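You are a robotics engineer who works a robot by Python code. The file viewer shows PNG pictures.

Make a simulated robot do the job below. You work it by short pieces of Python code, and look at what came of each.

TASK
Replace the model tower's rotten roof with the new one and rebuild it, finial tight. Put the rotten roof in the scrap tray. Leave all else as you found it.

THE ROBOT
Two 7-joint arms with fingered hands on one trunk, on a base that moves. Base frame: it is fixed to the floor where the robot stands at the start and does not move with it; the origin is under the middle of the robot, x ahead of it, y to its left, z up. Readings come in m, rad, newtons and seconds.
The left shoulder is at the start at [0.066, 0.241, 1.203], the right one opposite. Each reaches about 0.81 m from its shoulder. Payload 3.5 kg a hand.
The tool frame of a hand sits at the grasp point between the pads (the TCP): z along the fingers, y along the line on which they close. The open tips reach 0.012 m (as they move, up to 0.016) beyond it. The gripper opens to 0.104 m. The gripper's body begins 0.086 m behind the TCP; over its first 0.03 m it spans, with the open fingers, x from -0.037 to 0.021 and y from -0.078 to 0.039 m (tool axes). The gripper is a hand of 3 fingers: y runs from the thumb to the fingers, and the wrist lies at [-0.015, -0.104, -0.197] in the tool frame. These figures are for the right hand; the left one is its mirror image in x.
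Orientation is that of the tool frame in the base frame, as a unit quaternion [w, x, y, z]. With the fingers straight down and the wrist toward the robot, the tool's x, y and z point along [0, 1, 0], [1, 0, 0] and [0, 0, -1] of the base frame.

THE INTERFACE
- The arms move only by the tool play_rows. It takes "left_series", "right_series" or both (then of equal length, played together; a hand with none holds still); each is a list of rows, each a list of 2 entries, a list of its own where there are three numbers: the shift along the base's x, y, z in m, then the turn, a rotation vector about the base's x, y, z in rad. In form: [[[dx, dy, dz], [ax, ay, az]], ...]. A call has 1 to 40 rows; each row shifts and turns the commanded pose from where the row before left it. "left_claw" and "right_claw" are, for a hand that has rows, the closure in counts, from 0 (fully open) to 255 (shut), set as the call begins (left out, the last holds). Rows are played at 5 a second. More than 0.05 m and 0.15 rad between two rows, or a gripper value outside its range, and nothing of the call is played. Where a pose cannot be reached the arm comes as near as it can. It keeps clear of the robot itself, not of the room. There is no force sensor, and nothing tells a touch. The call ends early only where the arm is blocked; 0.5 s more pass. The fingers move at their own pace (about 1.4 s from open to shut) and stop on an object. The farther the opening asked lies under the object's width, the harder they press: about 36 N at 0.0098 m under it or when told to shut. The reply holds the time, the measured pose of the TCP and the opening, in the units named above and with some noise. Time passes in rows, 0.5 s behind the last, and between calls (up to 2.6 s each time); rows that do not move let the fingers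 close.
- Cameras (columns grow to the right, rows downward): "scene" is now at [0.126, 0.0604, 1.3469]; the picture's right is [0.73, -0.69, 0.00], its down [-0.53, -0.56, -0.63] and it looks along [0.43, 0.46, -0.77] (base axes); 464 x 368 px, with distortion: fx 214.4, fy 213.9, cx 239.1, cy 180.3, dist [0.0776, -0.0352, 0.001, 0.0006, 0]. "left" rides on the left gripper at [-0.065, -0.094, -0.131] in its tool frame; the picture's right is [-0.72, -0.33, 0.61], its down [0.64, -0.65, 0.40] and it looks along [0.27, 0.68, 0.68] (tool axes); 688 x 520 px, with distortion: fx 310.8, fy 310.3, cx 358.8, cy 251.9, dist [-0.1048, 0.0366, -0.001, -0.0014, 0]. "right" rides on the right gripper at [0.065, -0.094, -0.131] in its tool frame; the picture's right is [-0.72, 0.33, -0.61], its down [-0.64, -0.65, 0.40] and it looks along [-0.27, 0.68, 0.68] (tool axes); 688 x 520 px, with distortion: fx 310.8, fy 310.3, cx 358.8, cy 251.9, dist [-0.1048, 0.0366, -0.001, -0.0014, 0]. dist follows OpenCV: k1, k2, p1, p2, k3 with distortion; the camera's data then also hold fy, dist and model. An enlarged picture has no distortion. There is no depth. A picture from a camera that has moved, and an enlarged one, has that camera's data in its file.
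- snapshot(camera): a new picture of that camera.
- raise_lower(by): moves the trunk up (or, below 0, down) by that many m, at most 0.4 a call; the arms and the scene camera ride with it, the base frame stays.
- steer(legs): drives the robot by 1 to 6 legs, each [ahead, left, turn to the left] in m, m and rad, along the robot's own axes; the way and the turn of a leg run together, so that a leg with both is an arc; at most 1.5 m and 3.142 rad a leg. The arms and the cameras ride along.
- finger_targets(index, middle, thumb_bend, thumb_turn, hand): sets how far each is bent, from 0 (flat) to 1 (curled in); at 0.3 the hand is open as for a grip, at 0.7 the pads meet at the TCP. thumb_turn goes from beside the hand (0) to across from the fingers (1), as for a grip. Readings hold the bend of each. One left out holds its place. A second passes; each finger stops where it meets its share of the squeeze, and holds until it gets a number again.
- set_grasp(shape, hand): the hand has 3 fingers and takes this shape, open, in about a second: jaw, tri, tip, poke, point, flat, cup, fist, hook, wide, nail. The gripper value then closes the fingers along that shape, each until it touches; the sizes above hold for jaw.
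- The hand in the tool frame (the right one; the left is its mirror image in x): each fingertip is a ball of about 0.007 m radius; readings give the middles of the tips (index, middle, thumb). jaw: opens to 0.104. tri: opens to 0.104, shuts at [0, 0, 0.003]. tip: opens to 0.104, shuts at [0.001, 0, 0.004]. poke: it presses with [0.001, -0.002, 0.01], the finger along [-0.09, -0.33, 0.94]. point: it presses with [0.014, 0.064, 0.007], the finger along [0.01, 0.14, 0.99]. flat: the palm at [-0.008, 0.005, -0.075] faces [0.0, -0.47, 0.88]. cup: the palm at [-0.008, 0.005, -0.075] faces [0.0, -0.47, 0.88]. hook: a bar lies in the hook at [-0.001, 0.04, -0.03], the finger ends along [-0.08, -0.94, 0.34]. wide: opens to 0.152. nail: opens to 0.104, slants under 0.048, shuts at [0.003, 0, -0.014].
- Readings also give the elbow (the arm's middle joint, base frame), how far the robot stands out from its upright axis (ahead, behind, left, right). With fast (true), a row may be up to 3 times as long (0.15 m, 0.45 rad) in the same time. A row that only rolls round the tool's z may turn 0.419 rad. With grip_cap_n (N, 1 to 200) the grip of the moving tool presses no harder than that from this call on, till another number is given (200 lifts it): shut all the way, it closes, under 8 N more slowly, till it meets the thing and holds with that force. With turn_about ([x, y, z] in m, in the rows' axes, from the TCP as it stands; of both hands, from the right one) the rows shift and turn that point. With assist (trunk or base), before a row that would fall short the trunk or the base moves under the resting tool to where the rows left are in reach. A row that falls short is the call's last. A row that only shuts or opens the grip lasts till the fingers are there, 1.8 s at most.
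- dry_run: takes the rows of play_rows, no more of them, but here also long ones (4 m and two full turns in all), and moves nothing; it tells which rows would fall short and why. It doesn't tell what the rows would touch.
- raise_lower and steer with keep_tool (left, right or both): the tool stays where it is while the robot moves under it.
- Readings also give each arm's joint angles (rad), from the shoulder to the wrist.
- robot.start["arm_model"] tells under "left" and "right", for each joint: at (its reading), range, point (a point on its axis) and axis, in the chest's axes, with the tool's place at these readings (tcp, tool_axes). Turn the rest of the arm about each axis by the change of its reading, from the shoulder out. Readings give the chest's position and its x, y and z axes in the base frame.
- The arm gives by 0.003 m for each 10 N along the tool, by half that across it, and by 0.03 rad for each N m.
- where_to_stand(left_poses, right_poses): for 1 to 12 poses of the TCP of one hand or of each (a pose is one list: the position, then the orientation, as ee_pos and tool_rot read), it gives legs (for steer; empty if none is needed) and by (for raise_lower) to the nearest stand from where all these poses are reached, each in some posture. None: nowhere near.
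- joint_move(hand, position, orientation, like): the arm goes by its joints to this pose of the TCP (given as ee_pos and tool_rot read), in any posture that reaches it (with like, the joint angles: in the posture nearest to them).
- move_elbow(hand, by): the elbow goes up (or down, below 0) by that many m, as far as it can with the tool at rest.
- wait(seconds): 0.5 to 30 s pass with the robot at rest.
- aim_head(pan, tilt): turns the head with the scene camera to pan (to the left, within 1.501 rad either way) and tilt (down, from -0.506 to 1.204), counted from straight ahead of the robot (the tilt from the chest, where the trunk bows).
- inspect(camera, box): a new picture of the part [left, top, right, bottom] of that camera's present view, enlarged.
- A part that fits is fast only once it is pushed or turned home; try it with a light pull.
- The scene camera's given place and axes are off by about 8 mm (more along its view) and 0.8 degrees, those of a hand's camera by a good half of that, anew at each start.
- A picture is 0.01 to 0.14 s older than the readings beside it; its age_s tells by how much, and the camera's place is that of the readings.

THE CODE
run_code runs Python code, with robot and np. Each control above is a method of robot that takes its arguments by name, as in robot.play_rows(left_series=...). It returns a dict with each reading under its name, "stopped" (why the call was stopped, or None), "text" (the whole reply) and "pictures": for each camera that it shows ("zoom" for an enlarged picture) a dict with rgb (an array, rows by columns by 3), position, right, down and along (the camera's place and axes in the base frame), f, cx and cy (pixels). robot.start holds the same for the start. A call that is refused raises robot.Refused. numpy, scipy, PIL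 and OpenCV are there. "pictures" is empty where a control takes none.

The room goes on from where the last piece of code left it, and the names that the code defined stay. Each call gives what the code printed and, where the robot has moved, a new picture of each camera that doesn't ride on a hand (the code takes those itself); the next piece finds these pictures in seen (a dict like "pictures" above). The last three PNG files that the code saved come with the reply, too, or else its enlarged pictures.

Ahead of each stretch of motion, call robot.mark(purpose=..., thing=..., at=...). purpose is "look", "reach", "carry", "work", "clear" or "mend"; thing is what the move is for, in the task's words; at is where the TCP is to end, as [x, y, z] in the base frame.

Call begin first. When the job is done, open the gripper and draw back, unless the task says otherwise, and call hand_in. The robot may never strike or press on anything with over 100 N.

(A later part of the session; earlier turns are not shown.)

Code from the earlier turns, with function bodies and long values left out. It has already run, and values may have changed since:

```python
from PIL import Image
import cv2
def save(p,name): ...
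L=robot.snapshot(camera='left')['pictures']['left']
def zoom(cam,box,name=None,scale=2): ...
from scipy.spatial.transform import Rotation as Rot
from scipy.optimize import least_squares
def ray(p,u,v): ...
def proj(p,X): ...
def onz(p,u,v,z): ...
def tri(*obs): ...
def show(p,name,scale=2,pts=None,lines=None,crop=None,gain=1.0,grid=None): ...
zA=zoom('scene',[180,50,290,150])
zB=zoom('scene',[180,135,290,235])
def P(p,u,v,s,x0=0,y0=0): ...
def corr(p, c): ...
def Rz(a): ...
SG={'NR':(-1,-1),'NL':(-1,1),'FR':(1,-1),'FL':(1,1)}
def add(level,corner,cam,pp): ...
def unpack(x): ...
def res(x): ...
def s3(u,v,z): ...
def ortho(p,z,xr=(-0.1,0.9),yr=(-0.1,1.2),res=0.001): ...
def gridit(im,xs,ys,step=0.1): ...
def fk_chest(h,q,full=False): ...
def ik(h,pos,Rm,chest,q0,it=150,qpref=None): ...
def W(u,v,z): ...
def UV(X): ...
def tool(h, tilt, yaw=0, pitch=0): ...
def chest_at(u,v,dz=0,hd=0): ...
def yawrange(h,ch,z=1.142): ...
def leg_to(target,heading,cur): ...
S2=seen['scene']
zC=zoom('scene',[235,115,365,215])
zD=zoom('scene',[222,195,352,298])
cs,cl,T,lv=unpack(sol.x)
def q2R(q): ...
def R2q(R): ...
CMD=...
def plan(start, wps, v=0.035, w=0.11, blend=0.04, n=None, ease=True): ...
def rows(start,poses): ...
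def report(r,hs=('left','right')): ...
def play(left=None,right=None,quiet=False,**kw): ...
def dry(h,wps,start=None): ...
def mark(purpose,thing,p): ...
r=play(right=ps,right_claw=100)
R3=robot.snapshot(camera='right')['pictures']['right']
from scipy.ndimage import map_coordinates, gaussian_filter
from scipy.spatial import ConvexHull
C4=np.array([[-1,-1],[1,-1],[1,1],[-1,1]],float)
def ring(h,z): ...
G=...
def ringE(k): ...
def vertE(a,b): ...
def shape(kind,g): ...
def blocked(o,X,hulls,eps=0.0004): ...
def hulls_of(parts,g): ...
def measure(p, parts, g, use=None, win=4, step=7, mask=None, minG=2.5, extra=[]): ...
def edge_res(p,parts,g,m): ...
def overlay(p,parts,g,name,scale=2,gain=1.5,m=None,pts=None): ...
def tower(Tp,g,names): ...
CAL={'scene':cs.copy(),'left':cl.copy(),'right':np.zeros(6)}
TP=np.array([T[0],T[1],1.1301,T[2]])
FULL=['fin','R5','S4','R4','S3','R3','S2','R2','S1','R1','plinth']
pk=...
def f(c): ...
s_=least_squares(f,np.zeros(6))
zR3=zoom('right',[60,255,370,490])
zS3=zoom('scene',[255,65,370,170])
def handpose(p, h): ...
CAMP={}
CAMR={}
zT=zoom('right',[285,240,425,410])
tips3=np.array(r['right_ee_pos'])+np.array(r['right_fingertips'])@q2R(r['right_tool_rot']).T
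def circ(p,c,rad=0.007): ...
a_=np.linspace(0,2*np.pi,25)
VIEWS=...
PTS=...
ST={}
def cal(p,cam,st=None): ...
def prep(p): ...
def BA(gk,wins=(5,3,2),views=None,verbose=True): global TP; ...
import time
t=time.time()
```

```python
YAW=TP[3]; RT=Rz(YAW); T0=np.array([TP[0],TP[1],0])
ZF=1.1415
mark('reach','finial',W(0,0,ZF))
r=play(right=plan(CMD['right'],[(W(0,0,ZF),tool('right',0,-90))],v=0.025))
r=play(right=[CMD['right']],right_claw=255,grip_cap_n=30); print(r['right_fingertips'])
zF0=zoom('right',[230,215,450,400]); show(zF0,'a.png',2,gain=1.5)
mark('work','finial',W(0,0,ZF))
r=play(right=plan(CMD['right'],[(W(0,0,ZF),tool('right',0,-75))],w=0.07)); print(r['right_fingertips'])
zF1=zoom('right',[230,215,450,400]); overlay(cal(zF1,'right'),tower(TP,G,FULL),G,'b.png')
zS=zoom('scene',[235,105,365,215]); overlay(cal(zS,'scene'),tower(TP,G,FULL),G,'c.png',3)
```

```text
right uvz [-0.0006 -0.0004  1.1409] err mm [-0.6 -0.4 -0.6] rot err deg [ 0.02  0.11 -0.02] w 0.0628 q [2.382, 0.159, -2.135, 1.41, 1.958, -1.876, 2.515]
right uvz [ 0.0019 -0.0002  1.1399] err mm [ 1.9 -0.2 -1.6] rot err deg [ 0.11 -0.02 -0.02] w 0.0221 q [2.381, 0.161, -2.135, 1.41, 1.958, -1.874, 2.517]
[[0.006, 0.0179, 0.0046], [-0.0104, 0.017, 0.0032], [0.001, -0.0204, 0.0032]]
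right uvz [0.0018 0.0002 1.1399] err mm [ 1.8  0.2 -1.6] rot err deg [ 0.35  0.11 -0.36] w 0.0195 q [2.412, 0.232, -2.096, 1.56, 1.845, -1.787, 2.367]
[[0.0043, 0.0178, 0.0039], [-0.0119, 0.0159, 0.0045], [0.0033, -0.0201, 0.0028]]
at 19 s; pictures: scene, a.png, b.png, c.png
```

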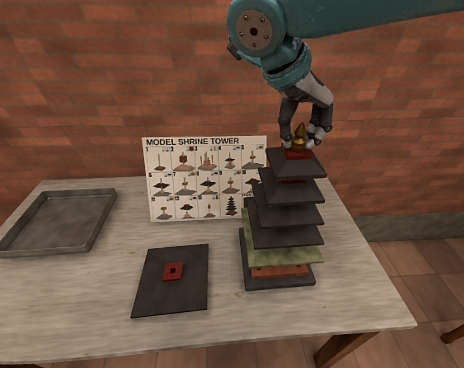

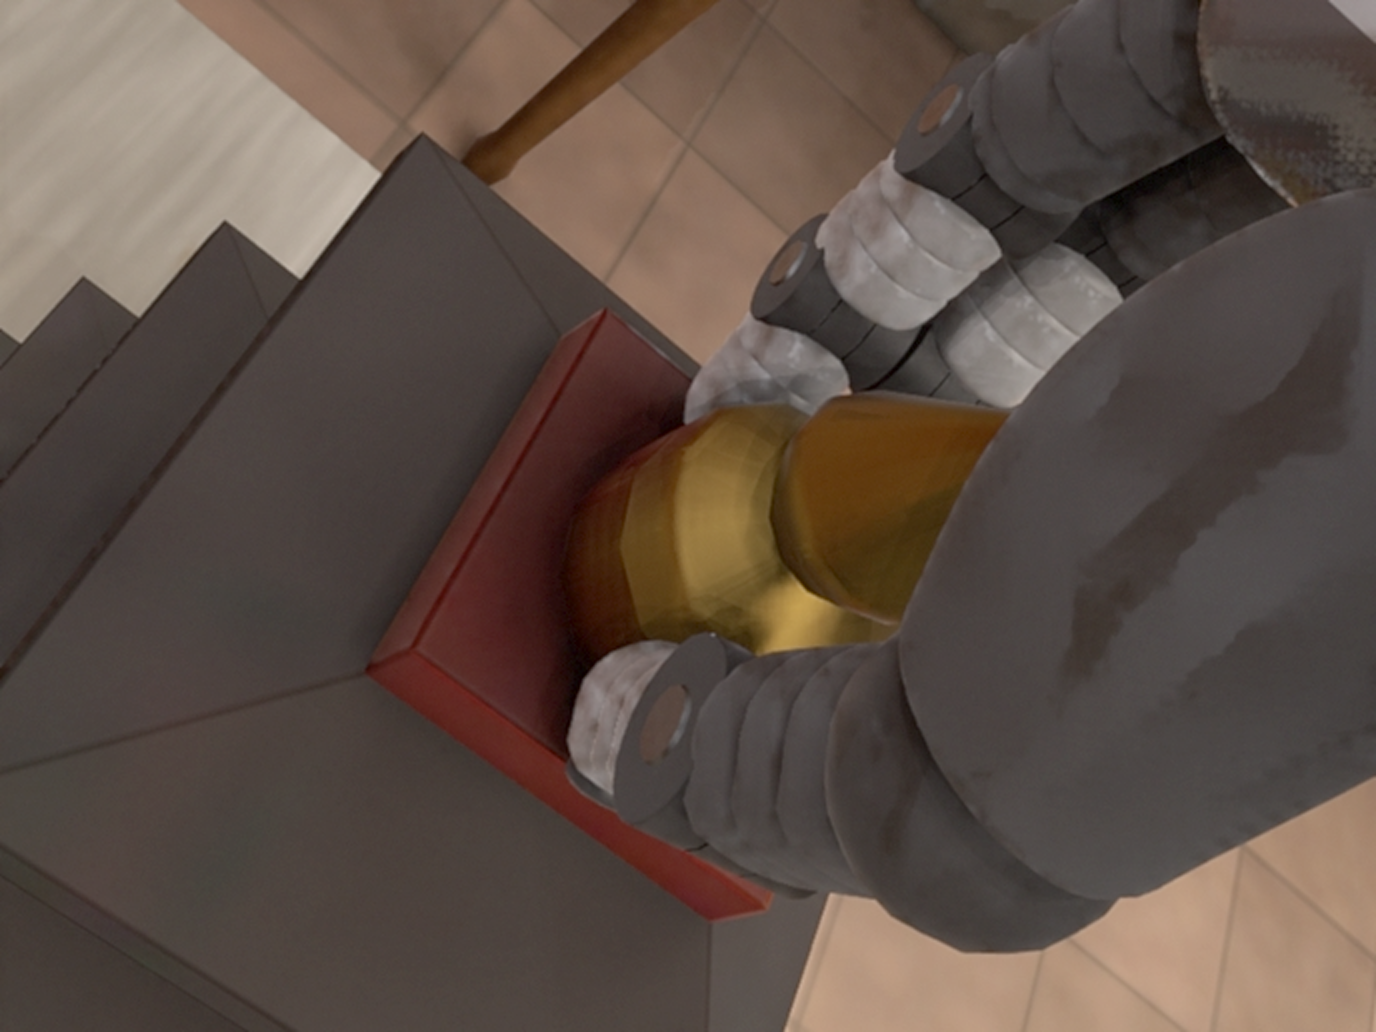

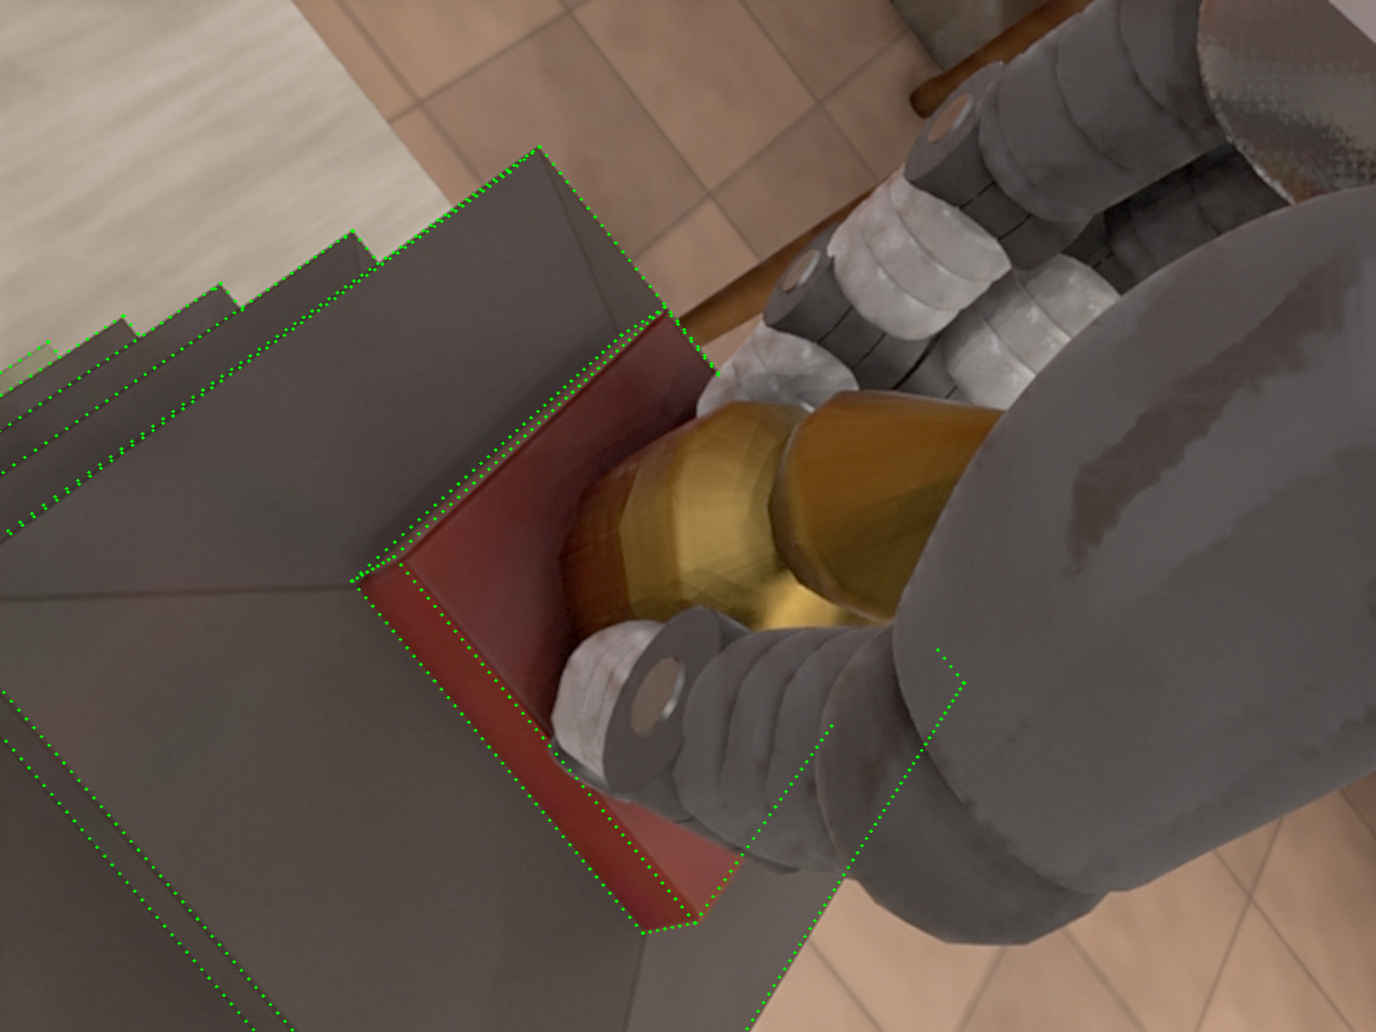

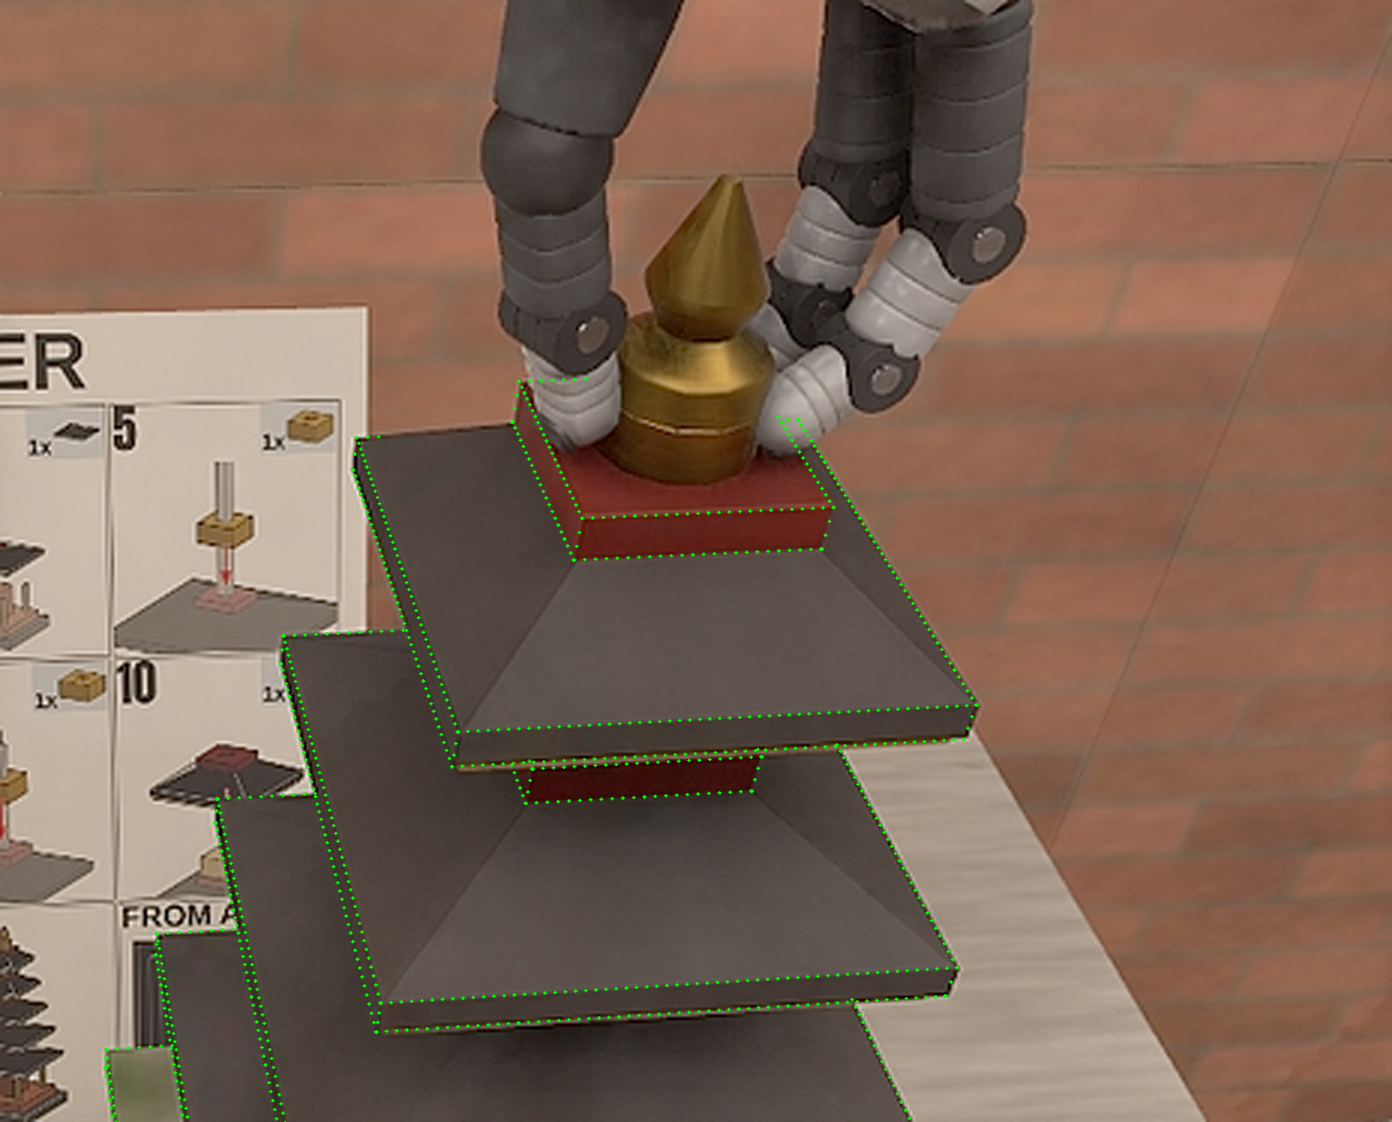

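```python
for z in (R3,zF0,zF1):
    p,R=handpose(z,'right'); print(UV(p),np.degrees(RT.T@Rot.from_matrix(R@tool('right',0,-90).T).as_rotvec()))
zF1w=zoom('right',[20,200,420,500])
def turn(y0,y1,z0,z1,w=0.14):
    k=max(1,int(np.ceil(abs(y1-y0)/60)))
    return plan(CMD['right'],[(W(0,0,z0+(z1-z0)*(i+1)/k),tool('right',0,y0+(y1-y0)*(i+1)/k)) for i in range(k)],w=w)
r=play(right=turn(-75,15,ZF,ZF)); print(r['right_fingertips'])
zF2=zoom('right',[230,215,450,400]); overlay(cal(zF2,'right'),tower(TP,G,FULL),G,'b.png'); zF2w=zoom('right',[20,200,420,500])
p,R=handpose(zF2,'right'); print(UV(p),np.degrees(RT.T@Rot.from_matrix(R@CMD['right'][1].T).as_rotvec()))
zS=zoom('scene',[262,105,340,170]); overlay(cal(zS,'scene'),tower(TP,G,FULL),G,'c.png',3)
```

```text
[-0.0003  0.0021  1.2056] [ 0.0176  0.1133 -0.0179]
[ 0.0008 -0.0006  1.1407] [0.114  0.2439 0.0639]
[ 0.0007 -0.0007  1.1408] [ 0.3867  0.0495 14.898 ]
right uvz [0.     0.002  1.1402] err mm [ 0.   2.  -1.3] rot err deg [0.09 0.24 0.15] w 0.0198 q [2.379, 0.775, -1.944, 1.988, 1.531, -1.103, 0.986]
[[0.0041, 0.0164, 0.0048], [-0.0107, 0.0171, 0.0041], [-0.0021, -0.0203, 0.0026]]
[0.0013 0.001  1.141 ] [-0.111   0.2327  0.2656]
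at 23 s; pictures: scene, b.png, c.png
```

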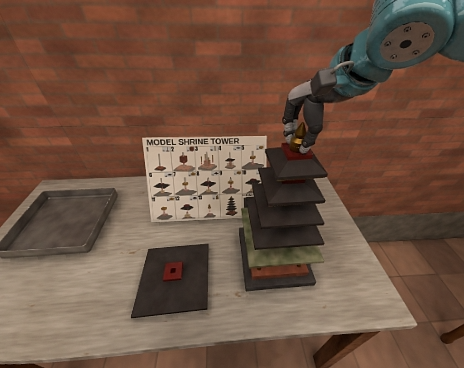

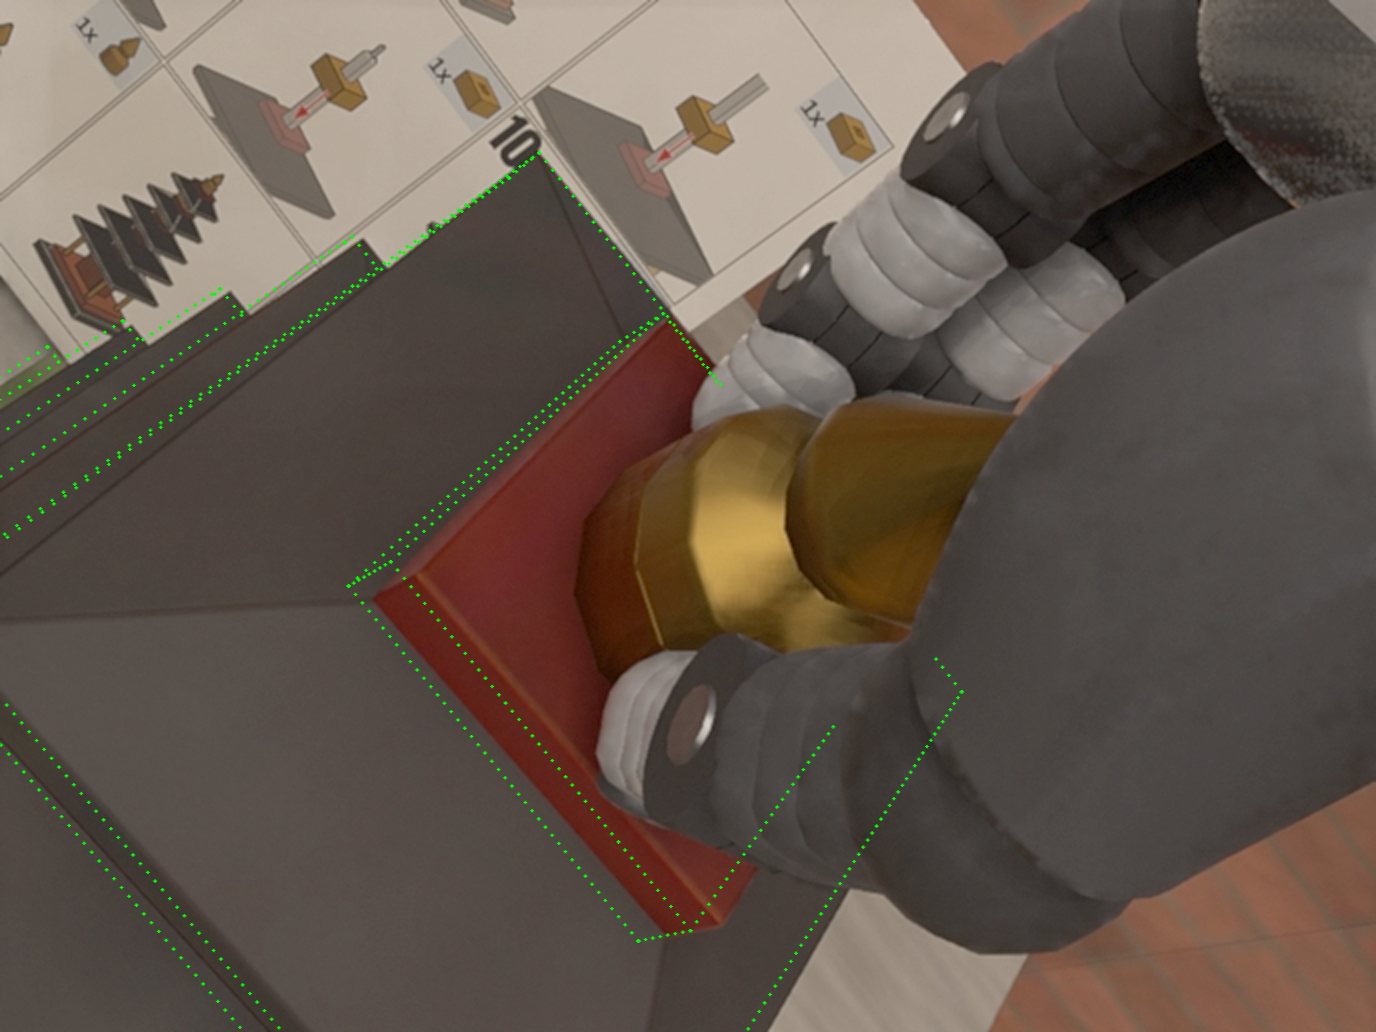

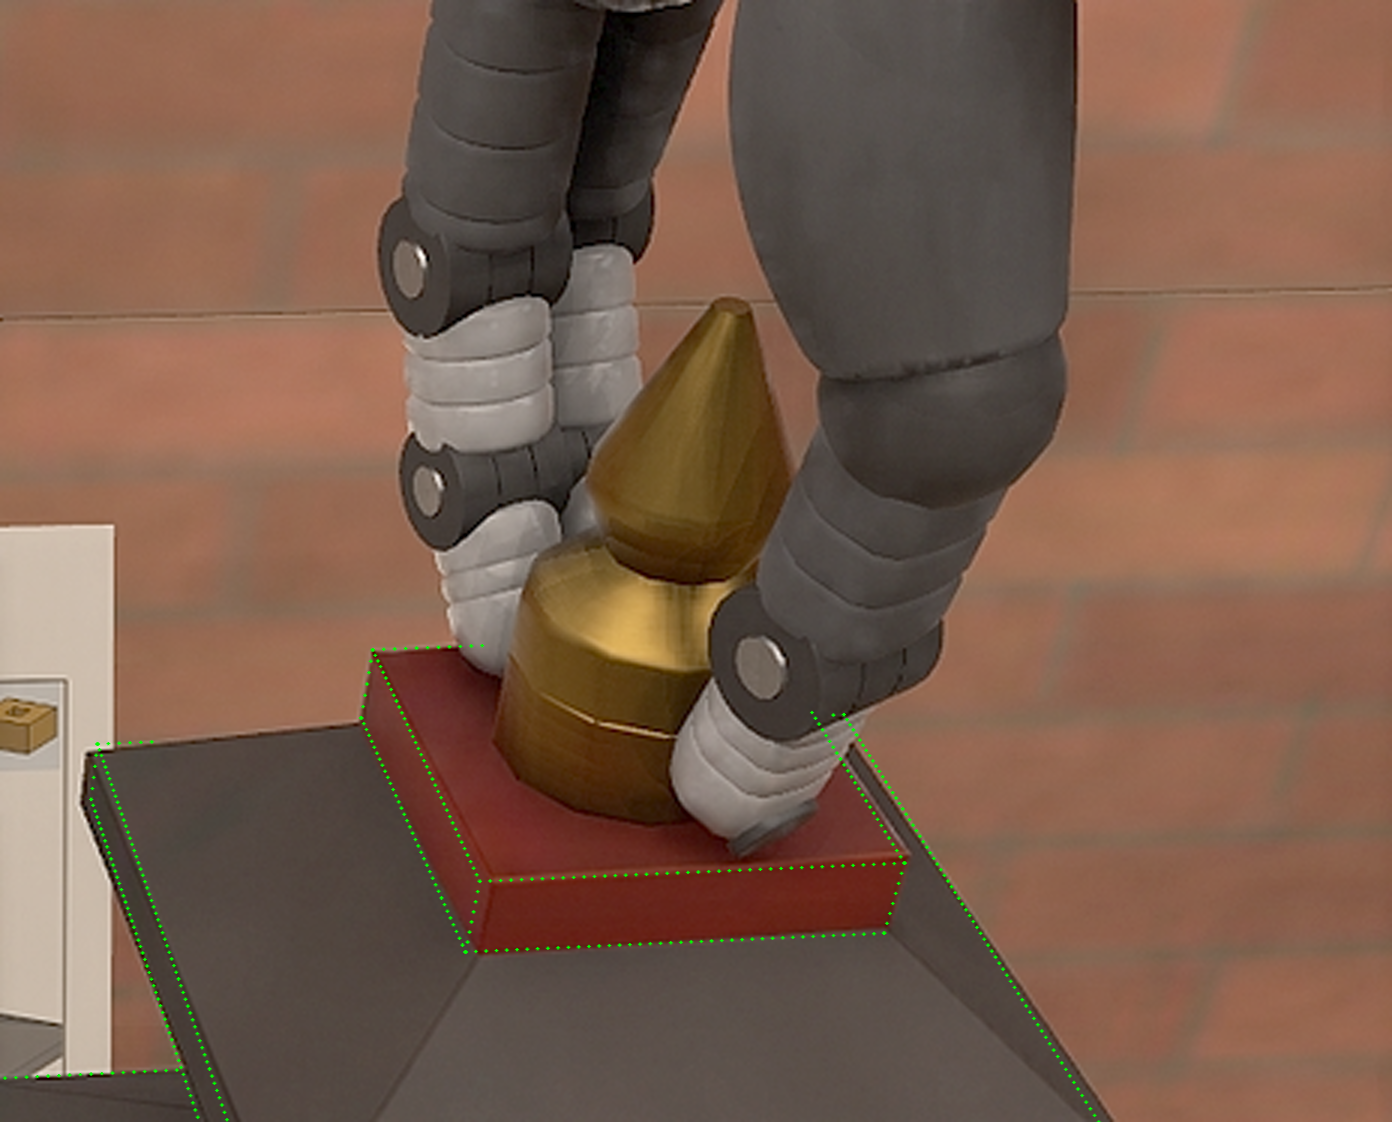

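```python
LOG=[]
def logpose(r,h,p): LOG.append((h,np.array(r[h+'_ee_pos']),q2R(r[h+'_tool_rot']),{k:p[k] for k in ('position','right','down','along')},CMD[h]))
logpose(r,'right',zF2)
r=play(right=turn(15,120,ZF,ZF+0.0005)); print(r['right_fingertips'])
zF3=zoom('right',[230,215,450,400]); overlay(cal(zF3,'right'),tower(TP,G,FULL),G,'b.png'); zF3w=zoom('right',[20,200,420,500]); logpose(r,'right',zF3)
p,R=handpose(zF3,'right'); print(UV(p),np.degrees(RT.T@Rot.from_matrix(R@CMD['right'][1].T).as_rotvec()))
zS4=zoom('scene',[262,105,340,170]); overlay(cal(zS4,'scene'),tower(TP,G,FULL),G,'c.png',3,pts=[W(0,0,z) for z in np.arange(1.18,1.192,0.002)])
```

```text
right uvz [-0.0016 -0.0001  1.1422] err mm [-1.6 -0.1  0.2] rot err deg [-0.22 -0.14 -0.34] w 0.0198 q [1.95, 0.559, -1.546, 1.182, 2.351, -1.681, -1.337]
[[0.0041, 0.0164, 0.0048], [-0.0113, 0.0167, 0.0033], [0.0006, -0.0198, 0.0029]]
[-0.0019  0.0012  1.1413] [-0.2753 -0.1138 -0.1017]
at 26 s; pictures: scene, b.png, c.png
```

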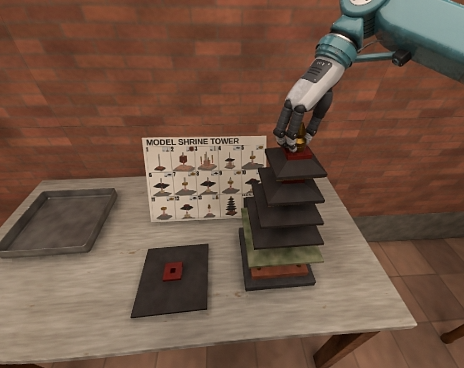

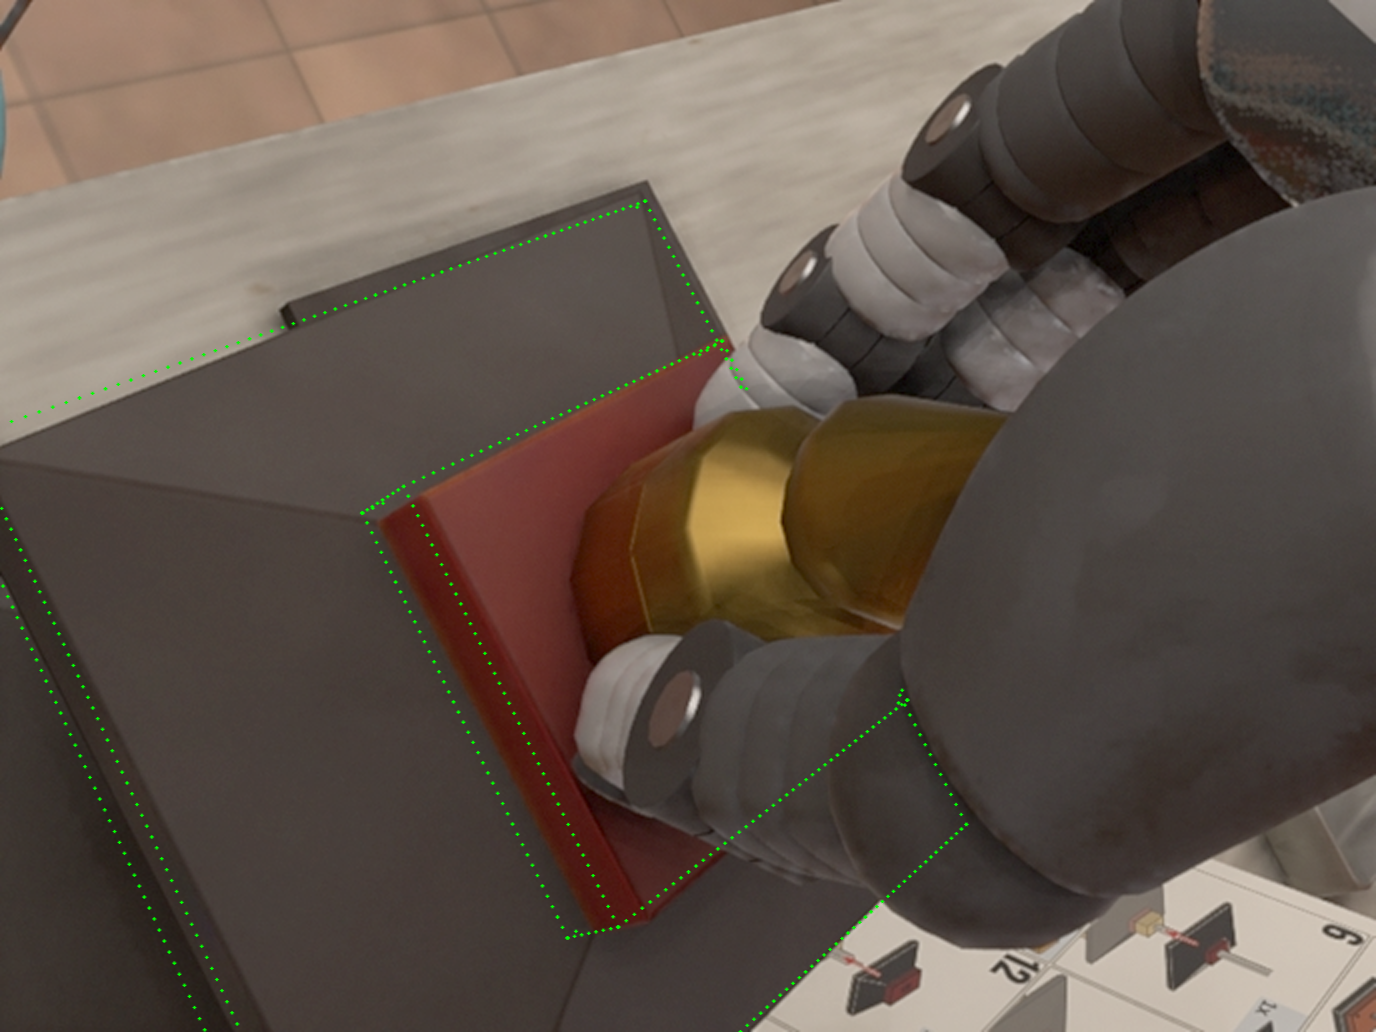

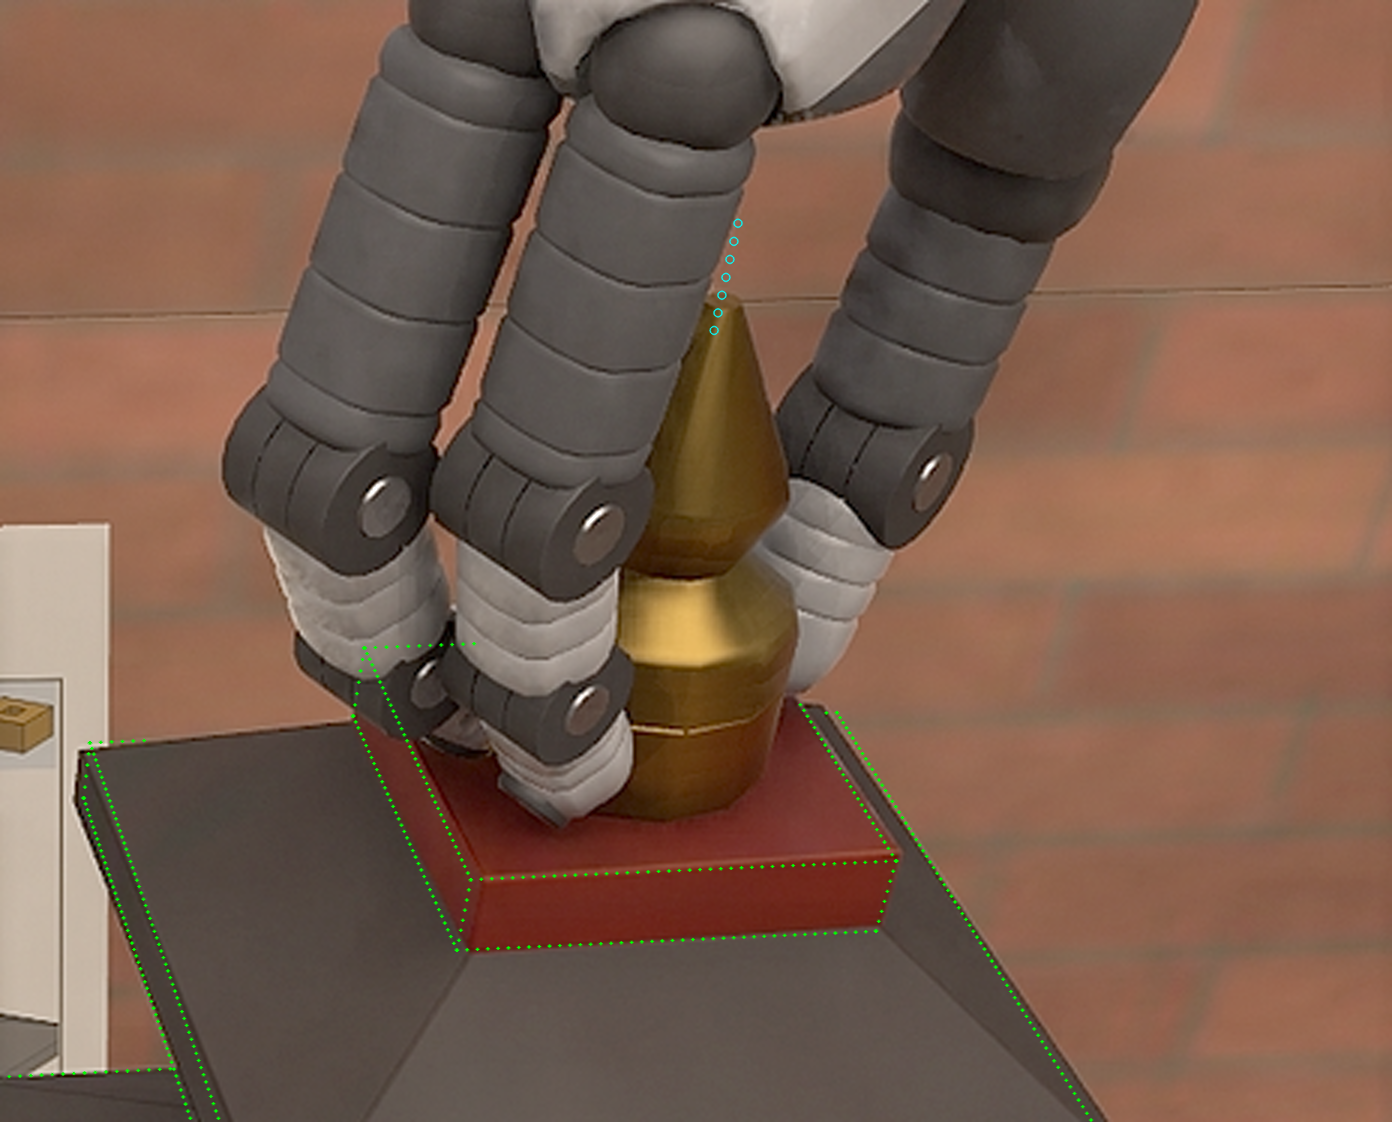

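```python
def axisz(p,u,v,s):
    o,d=ray(*P(cal(p,'scene'),u,v,s)); t=((T0[:2]-o[:2])@d[:2])/(d[:2]@d[:2]); 
    # closest approach to the vertical axis
    return UV(o+t*d)
def tipz(p,u,v,s):
    zs=np.arange(1.17,1.2,0.00005); q=proj(cal(p,'scene'),[W(0,0,z) for z in zs]); uv=np.array(P(p,u,v,s)[1:]); k=np.abs(q[:,1]-uv[1]).argmin(); return zs[k],q[k]-uv
print(tipz(zC,728,93,3),tipz(zS3,596,604,3),tipz(zS,731,297,3),tipz(zS4,722,292,3))
z=zoom('scene',[280,118,320,160]); show(z,'a.png',3,gain=1.6)
```

```text
(np.float64(1.1838500000000292), array([0.8403, 0.0165])) (np.float64(1.1836000000000286), array([0.6786, 0.0275])) (np.float64(1.1840000000000295), array([0.0346, 0.0707])) (np.float64(1.18430000000003), array([0.0297, 0.0158]))
at 26 s; pictures: a.png
```

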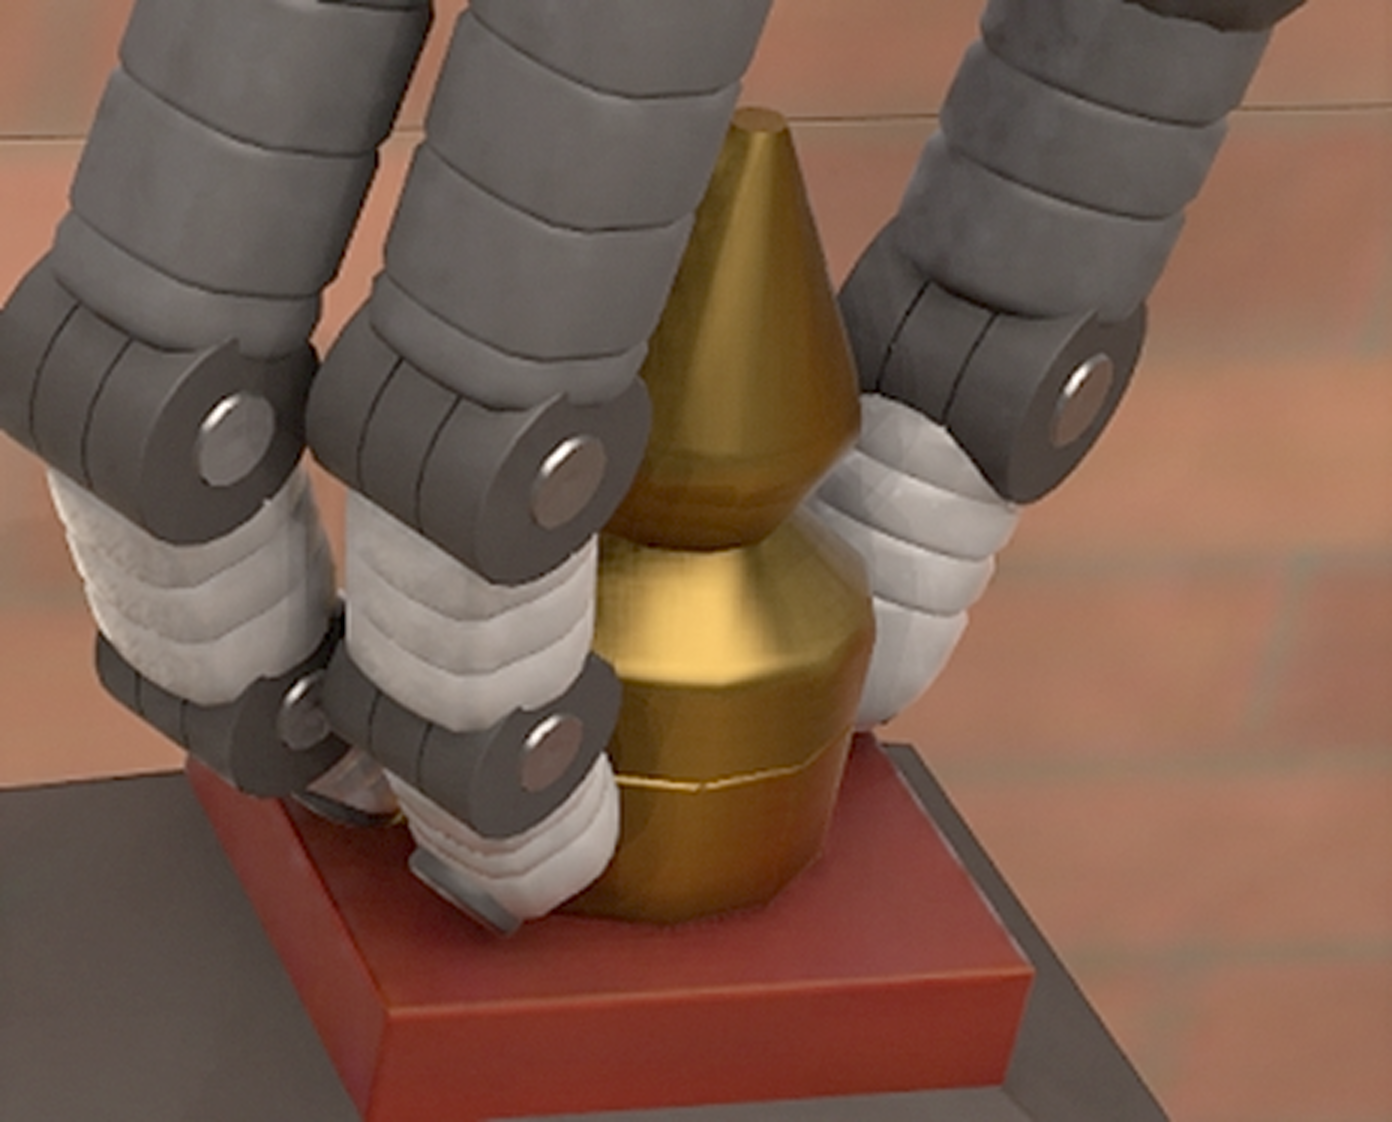

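```python
r=play(right=[(W(0,0,ZF+0.002),tool('right',0,120)),(W(0,0,ZF+0.0035),tool('right',0,120))]); print(r['right_fingertips'])
z2=zoom('scene',[280,118,320,160]); show(z2,'a.png',3,gain=1.6)
p,R=handpose(robot.snapshot(camera='right')['pictures']['right'],'right'); print(UV(p))
```

```text
right uvz [-0.0014 -0.0002  1.1424] err mm [-1.4 -0.2 -2.6] rot err deg [-0.58  0.05 -0.23] w 0.0198 q [1.95, 0.553, -1.546, 1.173, 2.351, -1.688, -1.339]
[[0.0042, 0.018, 0.0042], [-0.0113, 0.0167, 0.0033], [0.0006, -0.0198, 0.0029]]
[-0.0014 -0.0001  1.1416]
at 27 s; pictures: scene, a.png
```

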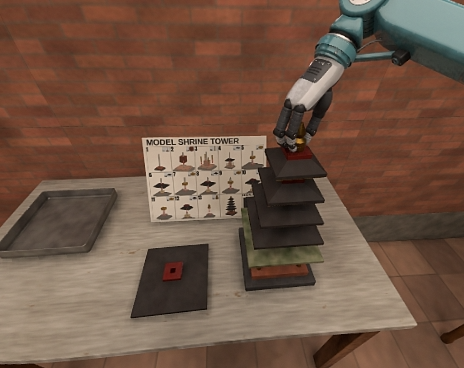

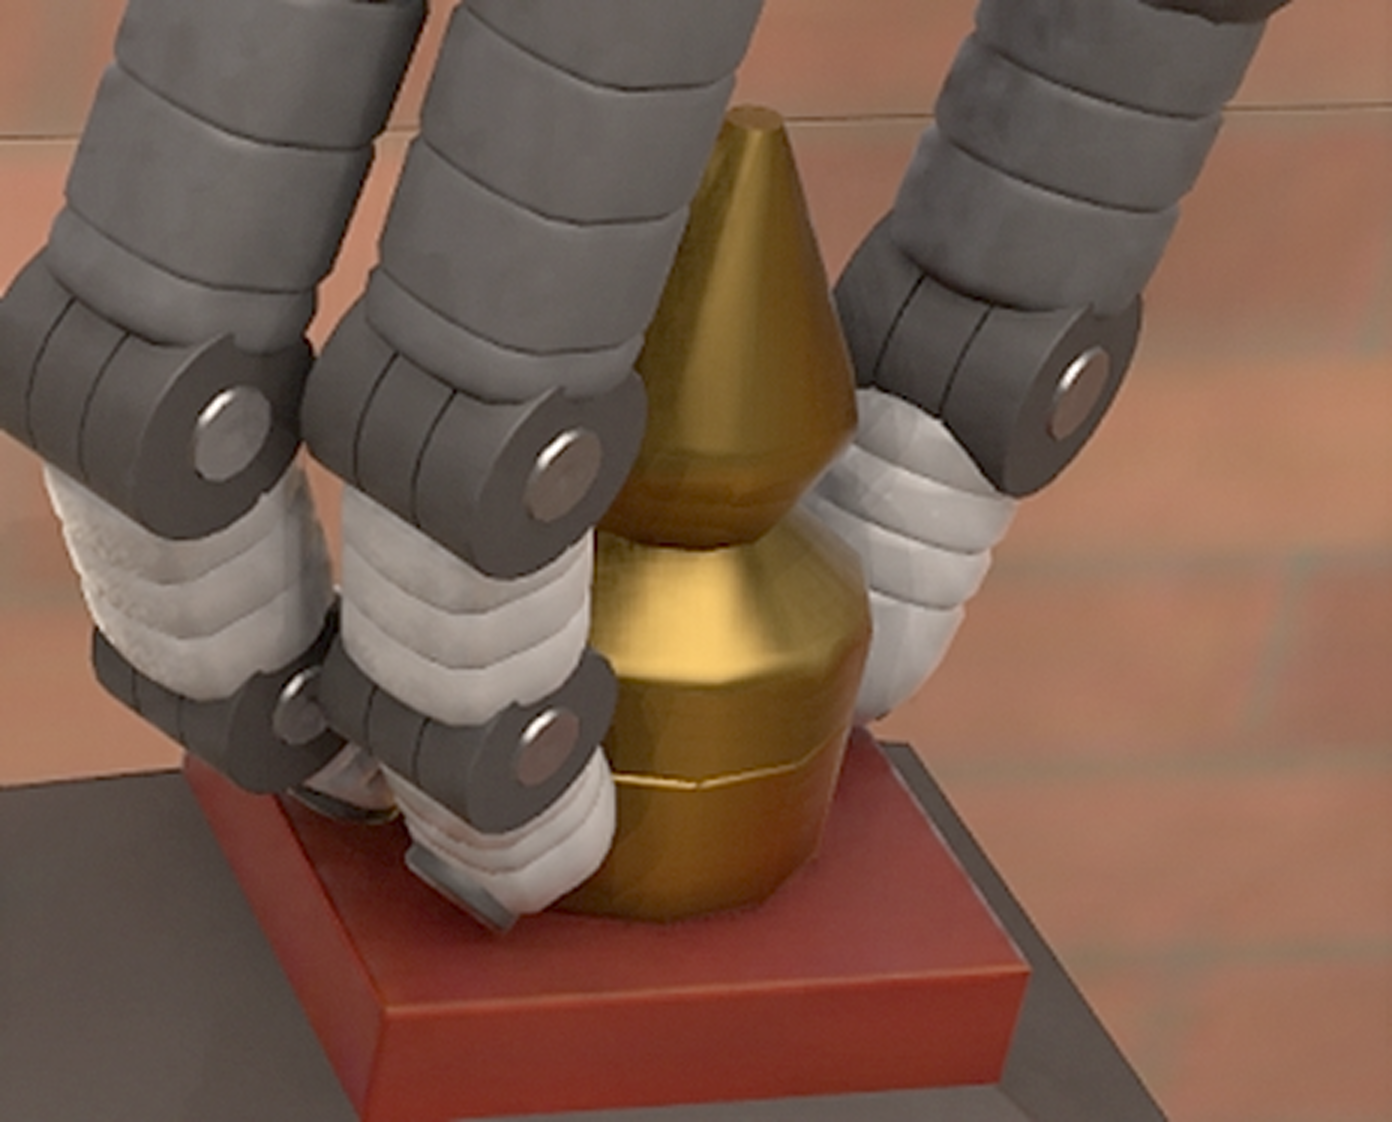

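```python
def fin_dz(ref,z):
    # shift of the finial's spire against the collar, by template matching in the scene zoom
    pass
def stroke(zg,y0=-90,y1=120,lift=0.002,cap=20):
    yc=y1 if y0<y1 else y1
    r=play(right=[CMD['right']],right_claw=135,quiet=True)
    cur=np.degrees(Rot.from_matrix(CMD['right'][1]@tool('right',0,15).T).as_rotvec()[2])+15
    z0=CMD['right'][0][2]
    ps=[(W(0,0,zg),CMD['right'][1])] if abs(z0-zg)>1e-6 else []
    k=4; ps+=plan((W(0,0,zg),CMD['right'][1]),[(W(0,0,zg),tool('right',0,cur+(y0-cur)*(i+1)/k)) for i in range(k)],w=0.24)
    r=play(right=ps,quiet=True)
    if r['stopped']: return r
    r=play(right=[CMD['right']],right_claw=255,grip_cap_n=cap,quiet=True); print('grip',r['right_grip_width'])
    r=play(right=turn(y0,y1,zg,zg+lift))
    return r
mark('work','finial',W(0,0,1.145))
r=stroke(1.1430,lift=0.0025); print(r['right_fingertips'])
z3=zoom('scene',[280,118,320,160]); show(z3,'a.png',3,gain=1.6); print(tipz(z3,760,107,3)[0],tipz(z,760,107,3)[0])
pz=robot.snapshot(camera='right')['pictures']['right']; print(UV(handpose(pz,'right')[0])); logpose(r,'right',pz)
```

```text
grip 0.0259
right uvz [-0.0005 -0.0006  1.1443] err mm [-0.5 -0.6 -1.2] rot err deg [-0.08 -0.35 -0.23] w 0.0219 q [1.974, 0.559, -1.574, 1.173, 2.375, -1.674, -1.349]
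[[0.0058, 0.0184, 0.0036], [-0.0115, 0.0175, 0.0038], [-0.0004, -0.0202, 0.0029]]
1.1829500000000273 1.18430000000003
[-0.0007  0.0016  1.144 ]
at 40 s; pictures: scene, a.png
```

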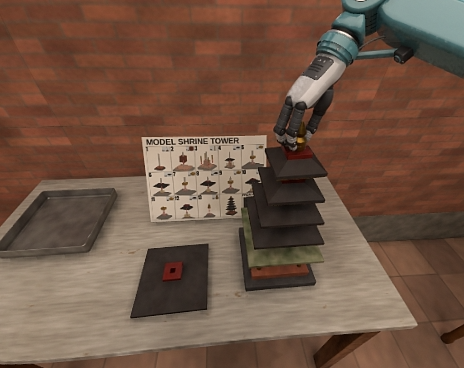

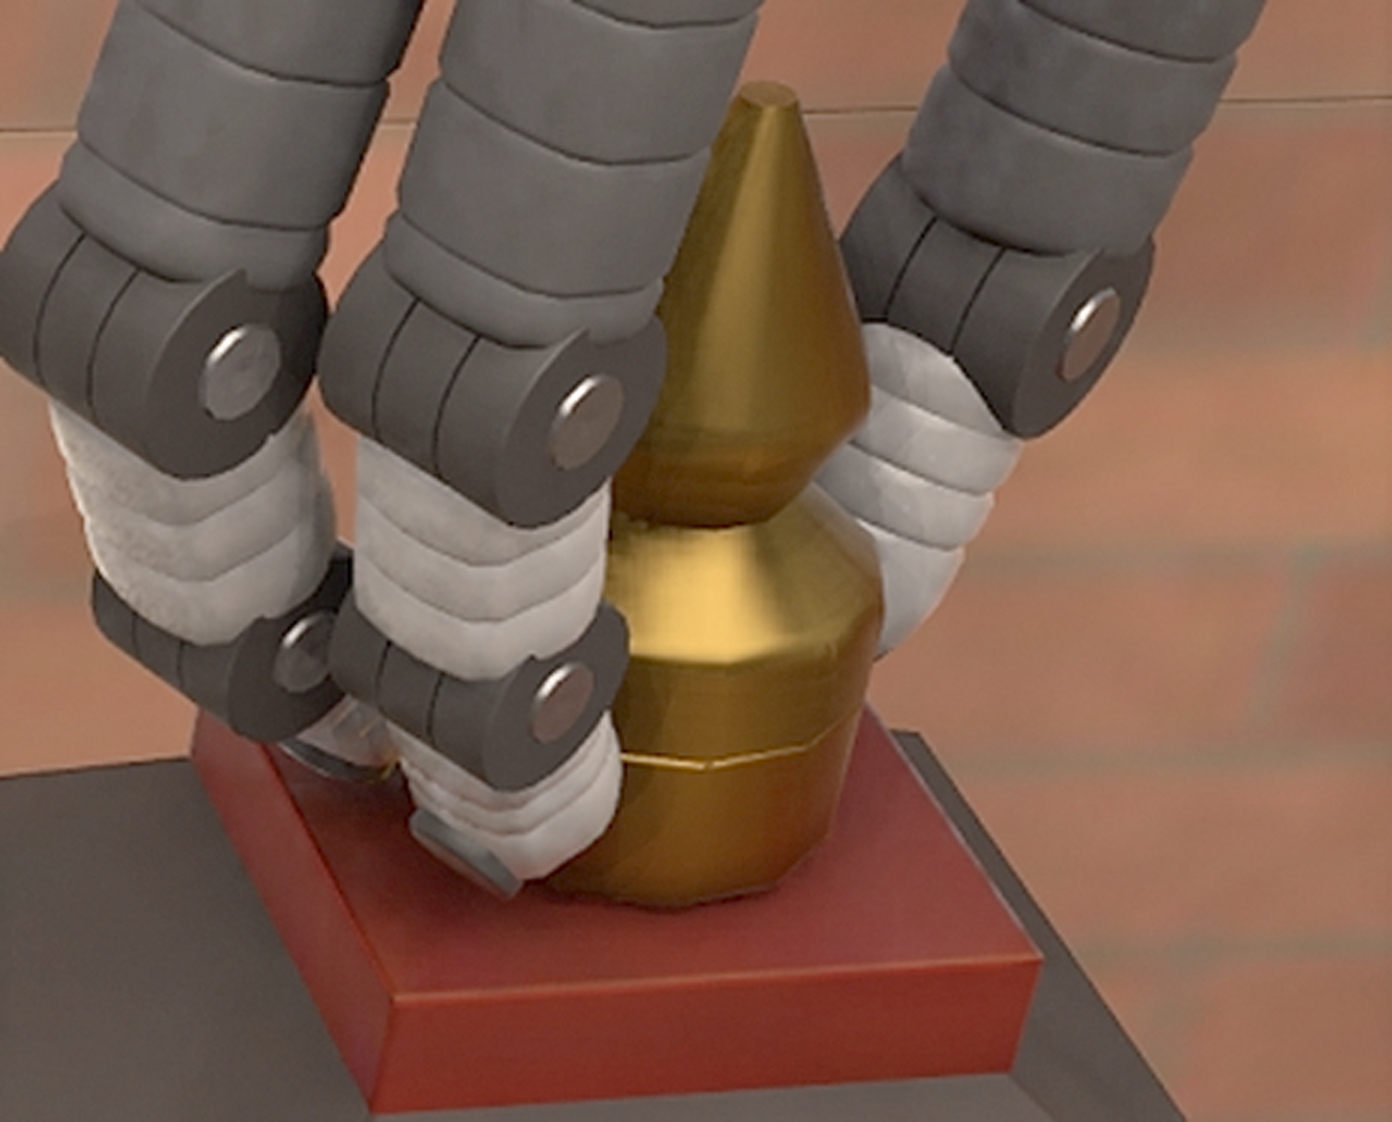

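```python
for p in (S2,zC,zS3,zS,zS4,z,z2,z3): print(p['position'],p['along'],p['right'])
zD2=zoom('scene',[222,195,352,298]); overlay(cal(zD2,'scene'),tower(TP,G,FULL),G,'a.png',3)
Sn=seen['scene']
def shift(a,b,box):
    x0,y0,x1,y1=box; g=lambda p:cv2.cvtColor(p['rgb'],cv2.COLOR_RGB2GRAY).astype(np.float32)[y0:y1,x0:x1]
    M=np.eye(2,3,dtype=np.float32); cc,M=cv2.findTransformECC(g(a),g(b),M,cv2.MOTION_TRANSLATION,(3,100,1e-6),None,3); return M[:,2]
print('card',shift(zD,zD2,(0,0,65,100)),'base',shift(zD,zD2,(70,290,350,360)),'stain',shift(zD,zD2,(10,335,75,372)))
print(r['chest position'],r['robot x, y, heading'])
```

```text
[0.0305 0.4183 1.3616] [ 0.7348  0.1566 -0.66  ] [ 0.2084 -0.978   0.    ]
[0.0305 0.4183 1.3616] [ 0.7348  0.1566 -0.66  ] [ 0.2084 -0.978   0.    ]
[0.0305 0.4184 1.3614] [ 0.7348  0.1565 -0.6599] [ 0.2083 -0.9781  0.    ]
[0.0303 0.4194 1.3622] [ 0.7348  0.1559 -0.6602] [ 0.2084 -0.9781  0.0009]
[0.0307 0.4182 1.362 ] [ 0.7346  0.1565 -0.6602] [ 0.2083 -0.9781 -0.0001]
[0.0307 0.4182 1.362 ] [ 0.7346  0.1565 -0.6602] [ 0.2083 -0.9781 -0.0001]
[0.0305 0.4178 1.362 ] [ 0.7347  0.1567 -0.66  ] [ 0.2083 -0.9781 -0.0004]
[0.0313 0.4183 1.3604] [ 0.7346  0.1566 -0.6602] [ 0.2083 -0.9781 -0.0002]
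card [-0.1869 -0.3828] base [-0.0237  0.1246] stain [0.048  0.1165]
[-0.0815, 0.3914, 1.2046] [-0.1245, 0.3781, 0.315]
at 40 s; pictures: a.png
```

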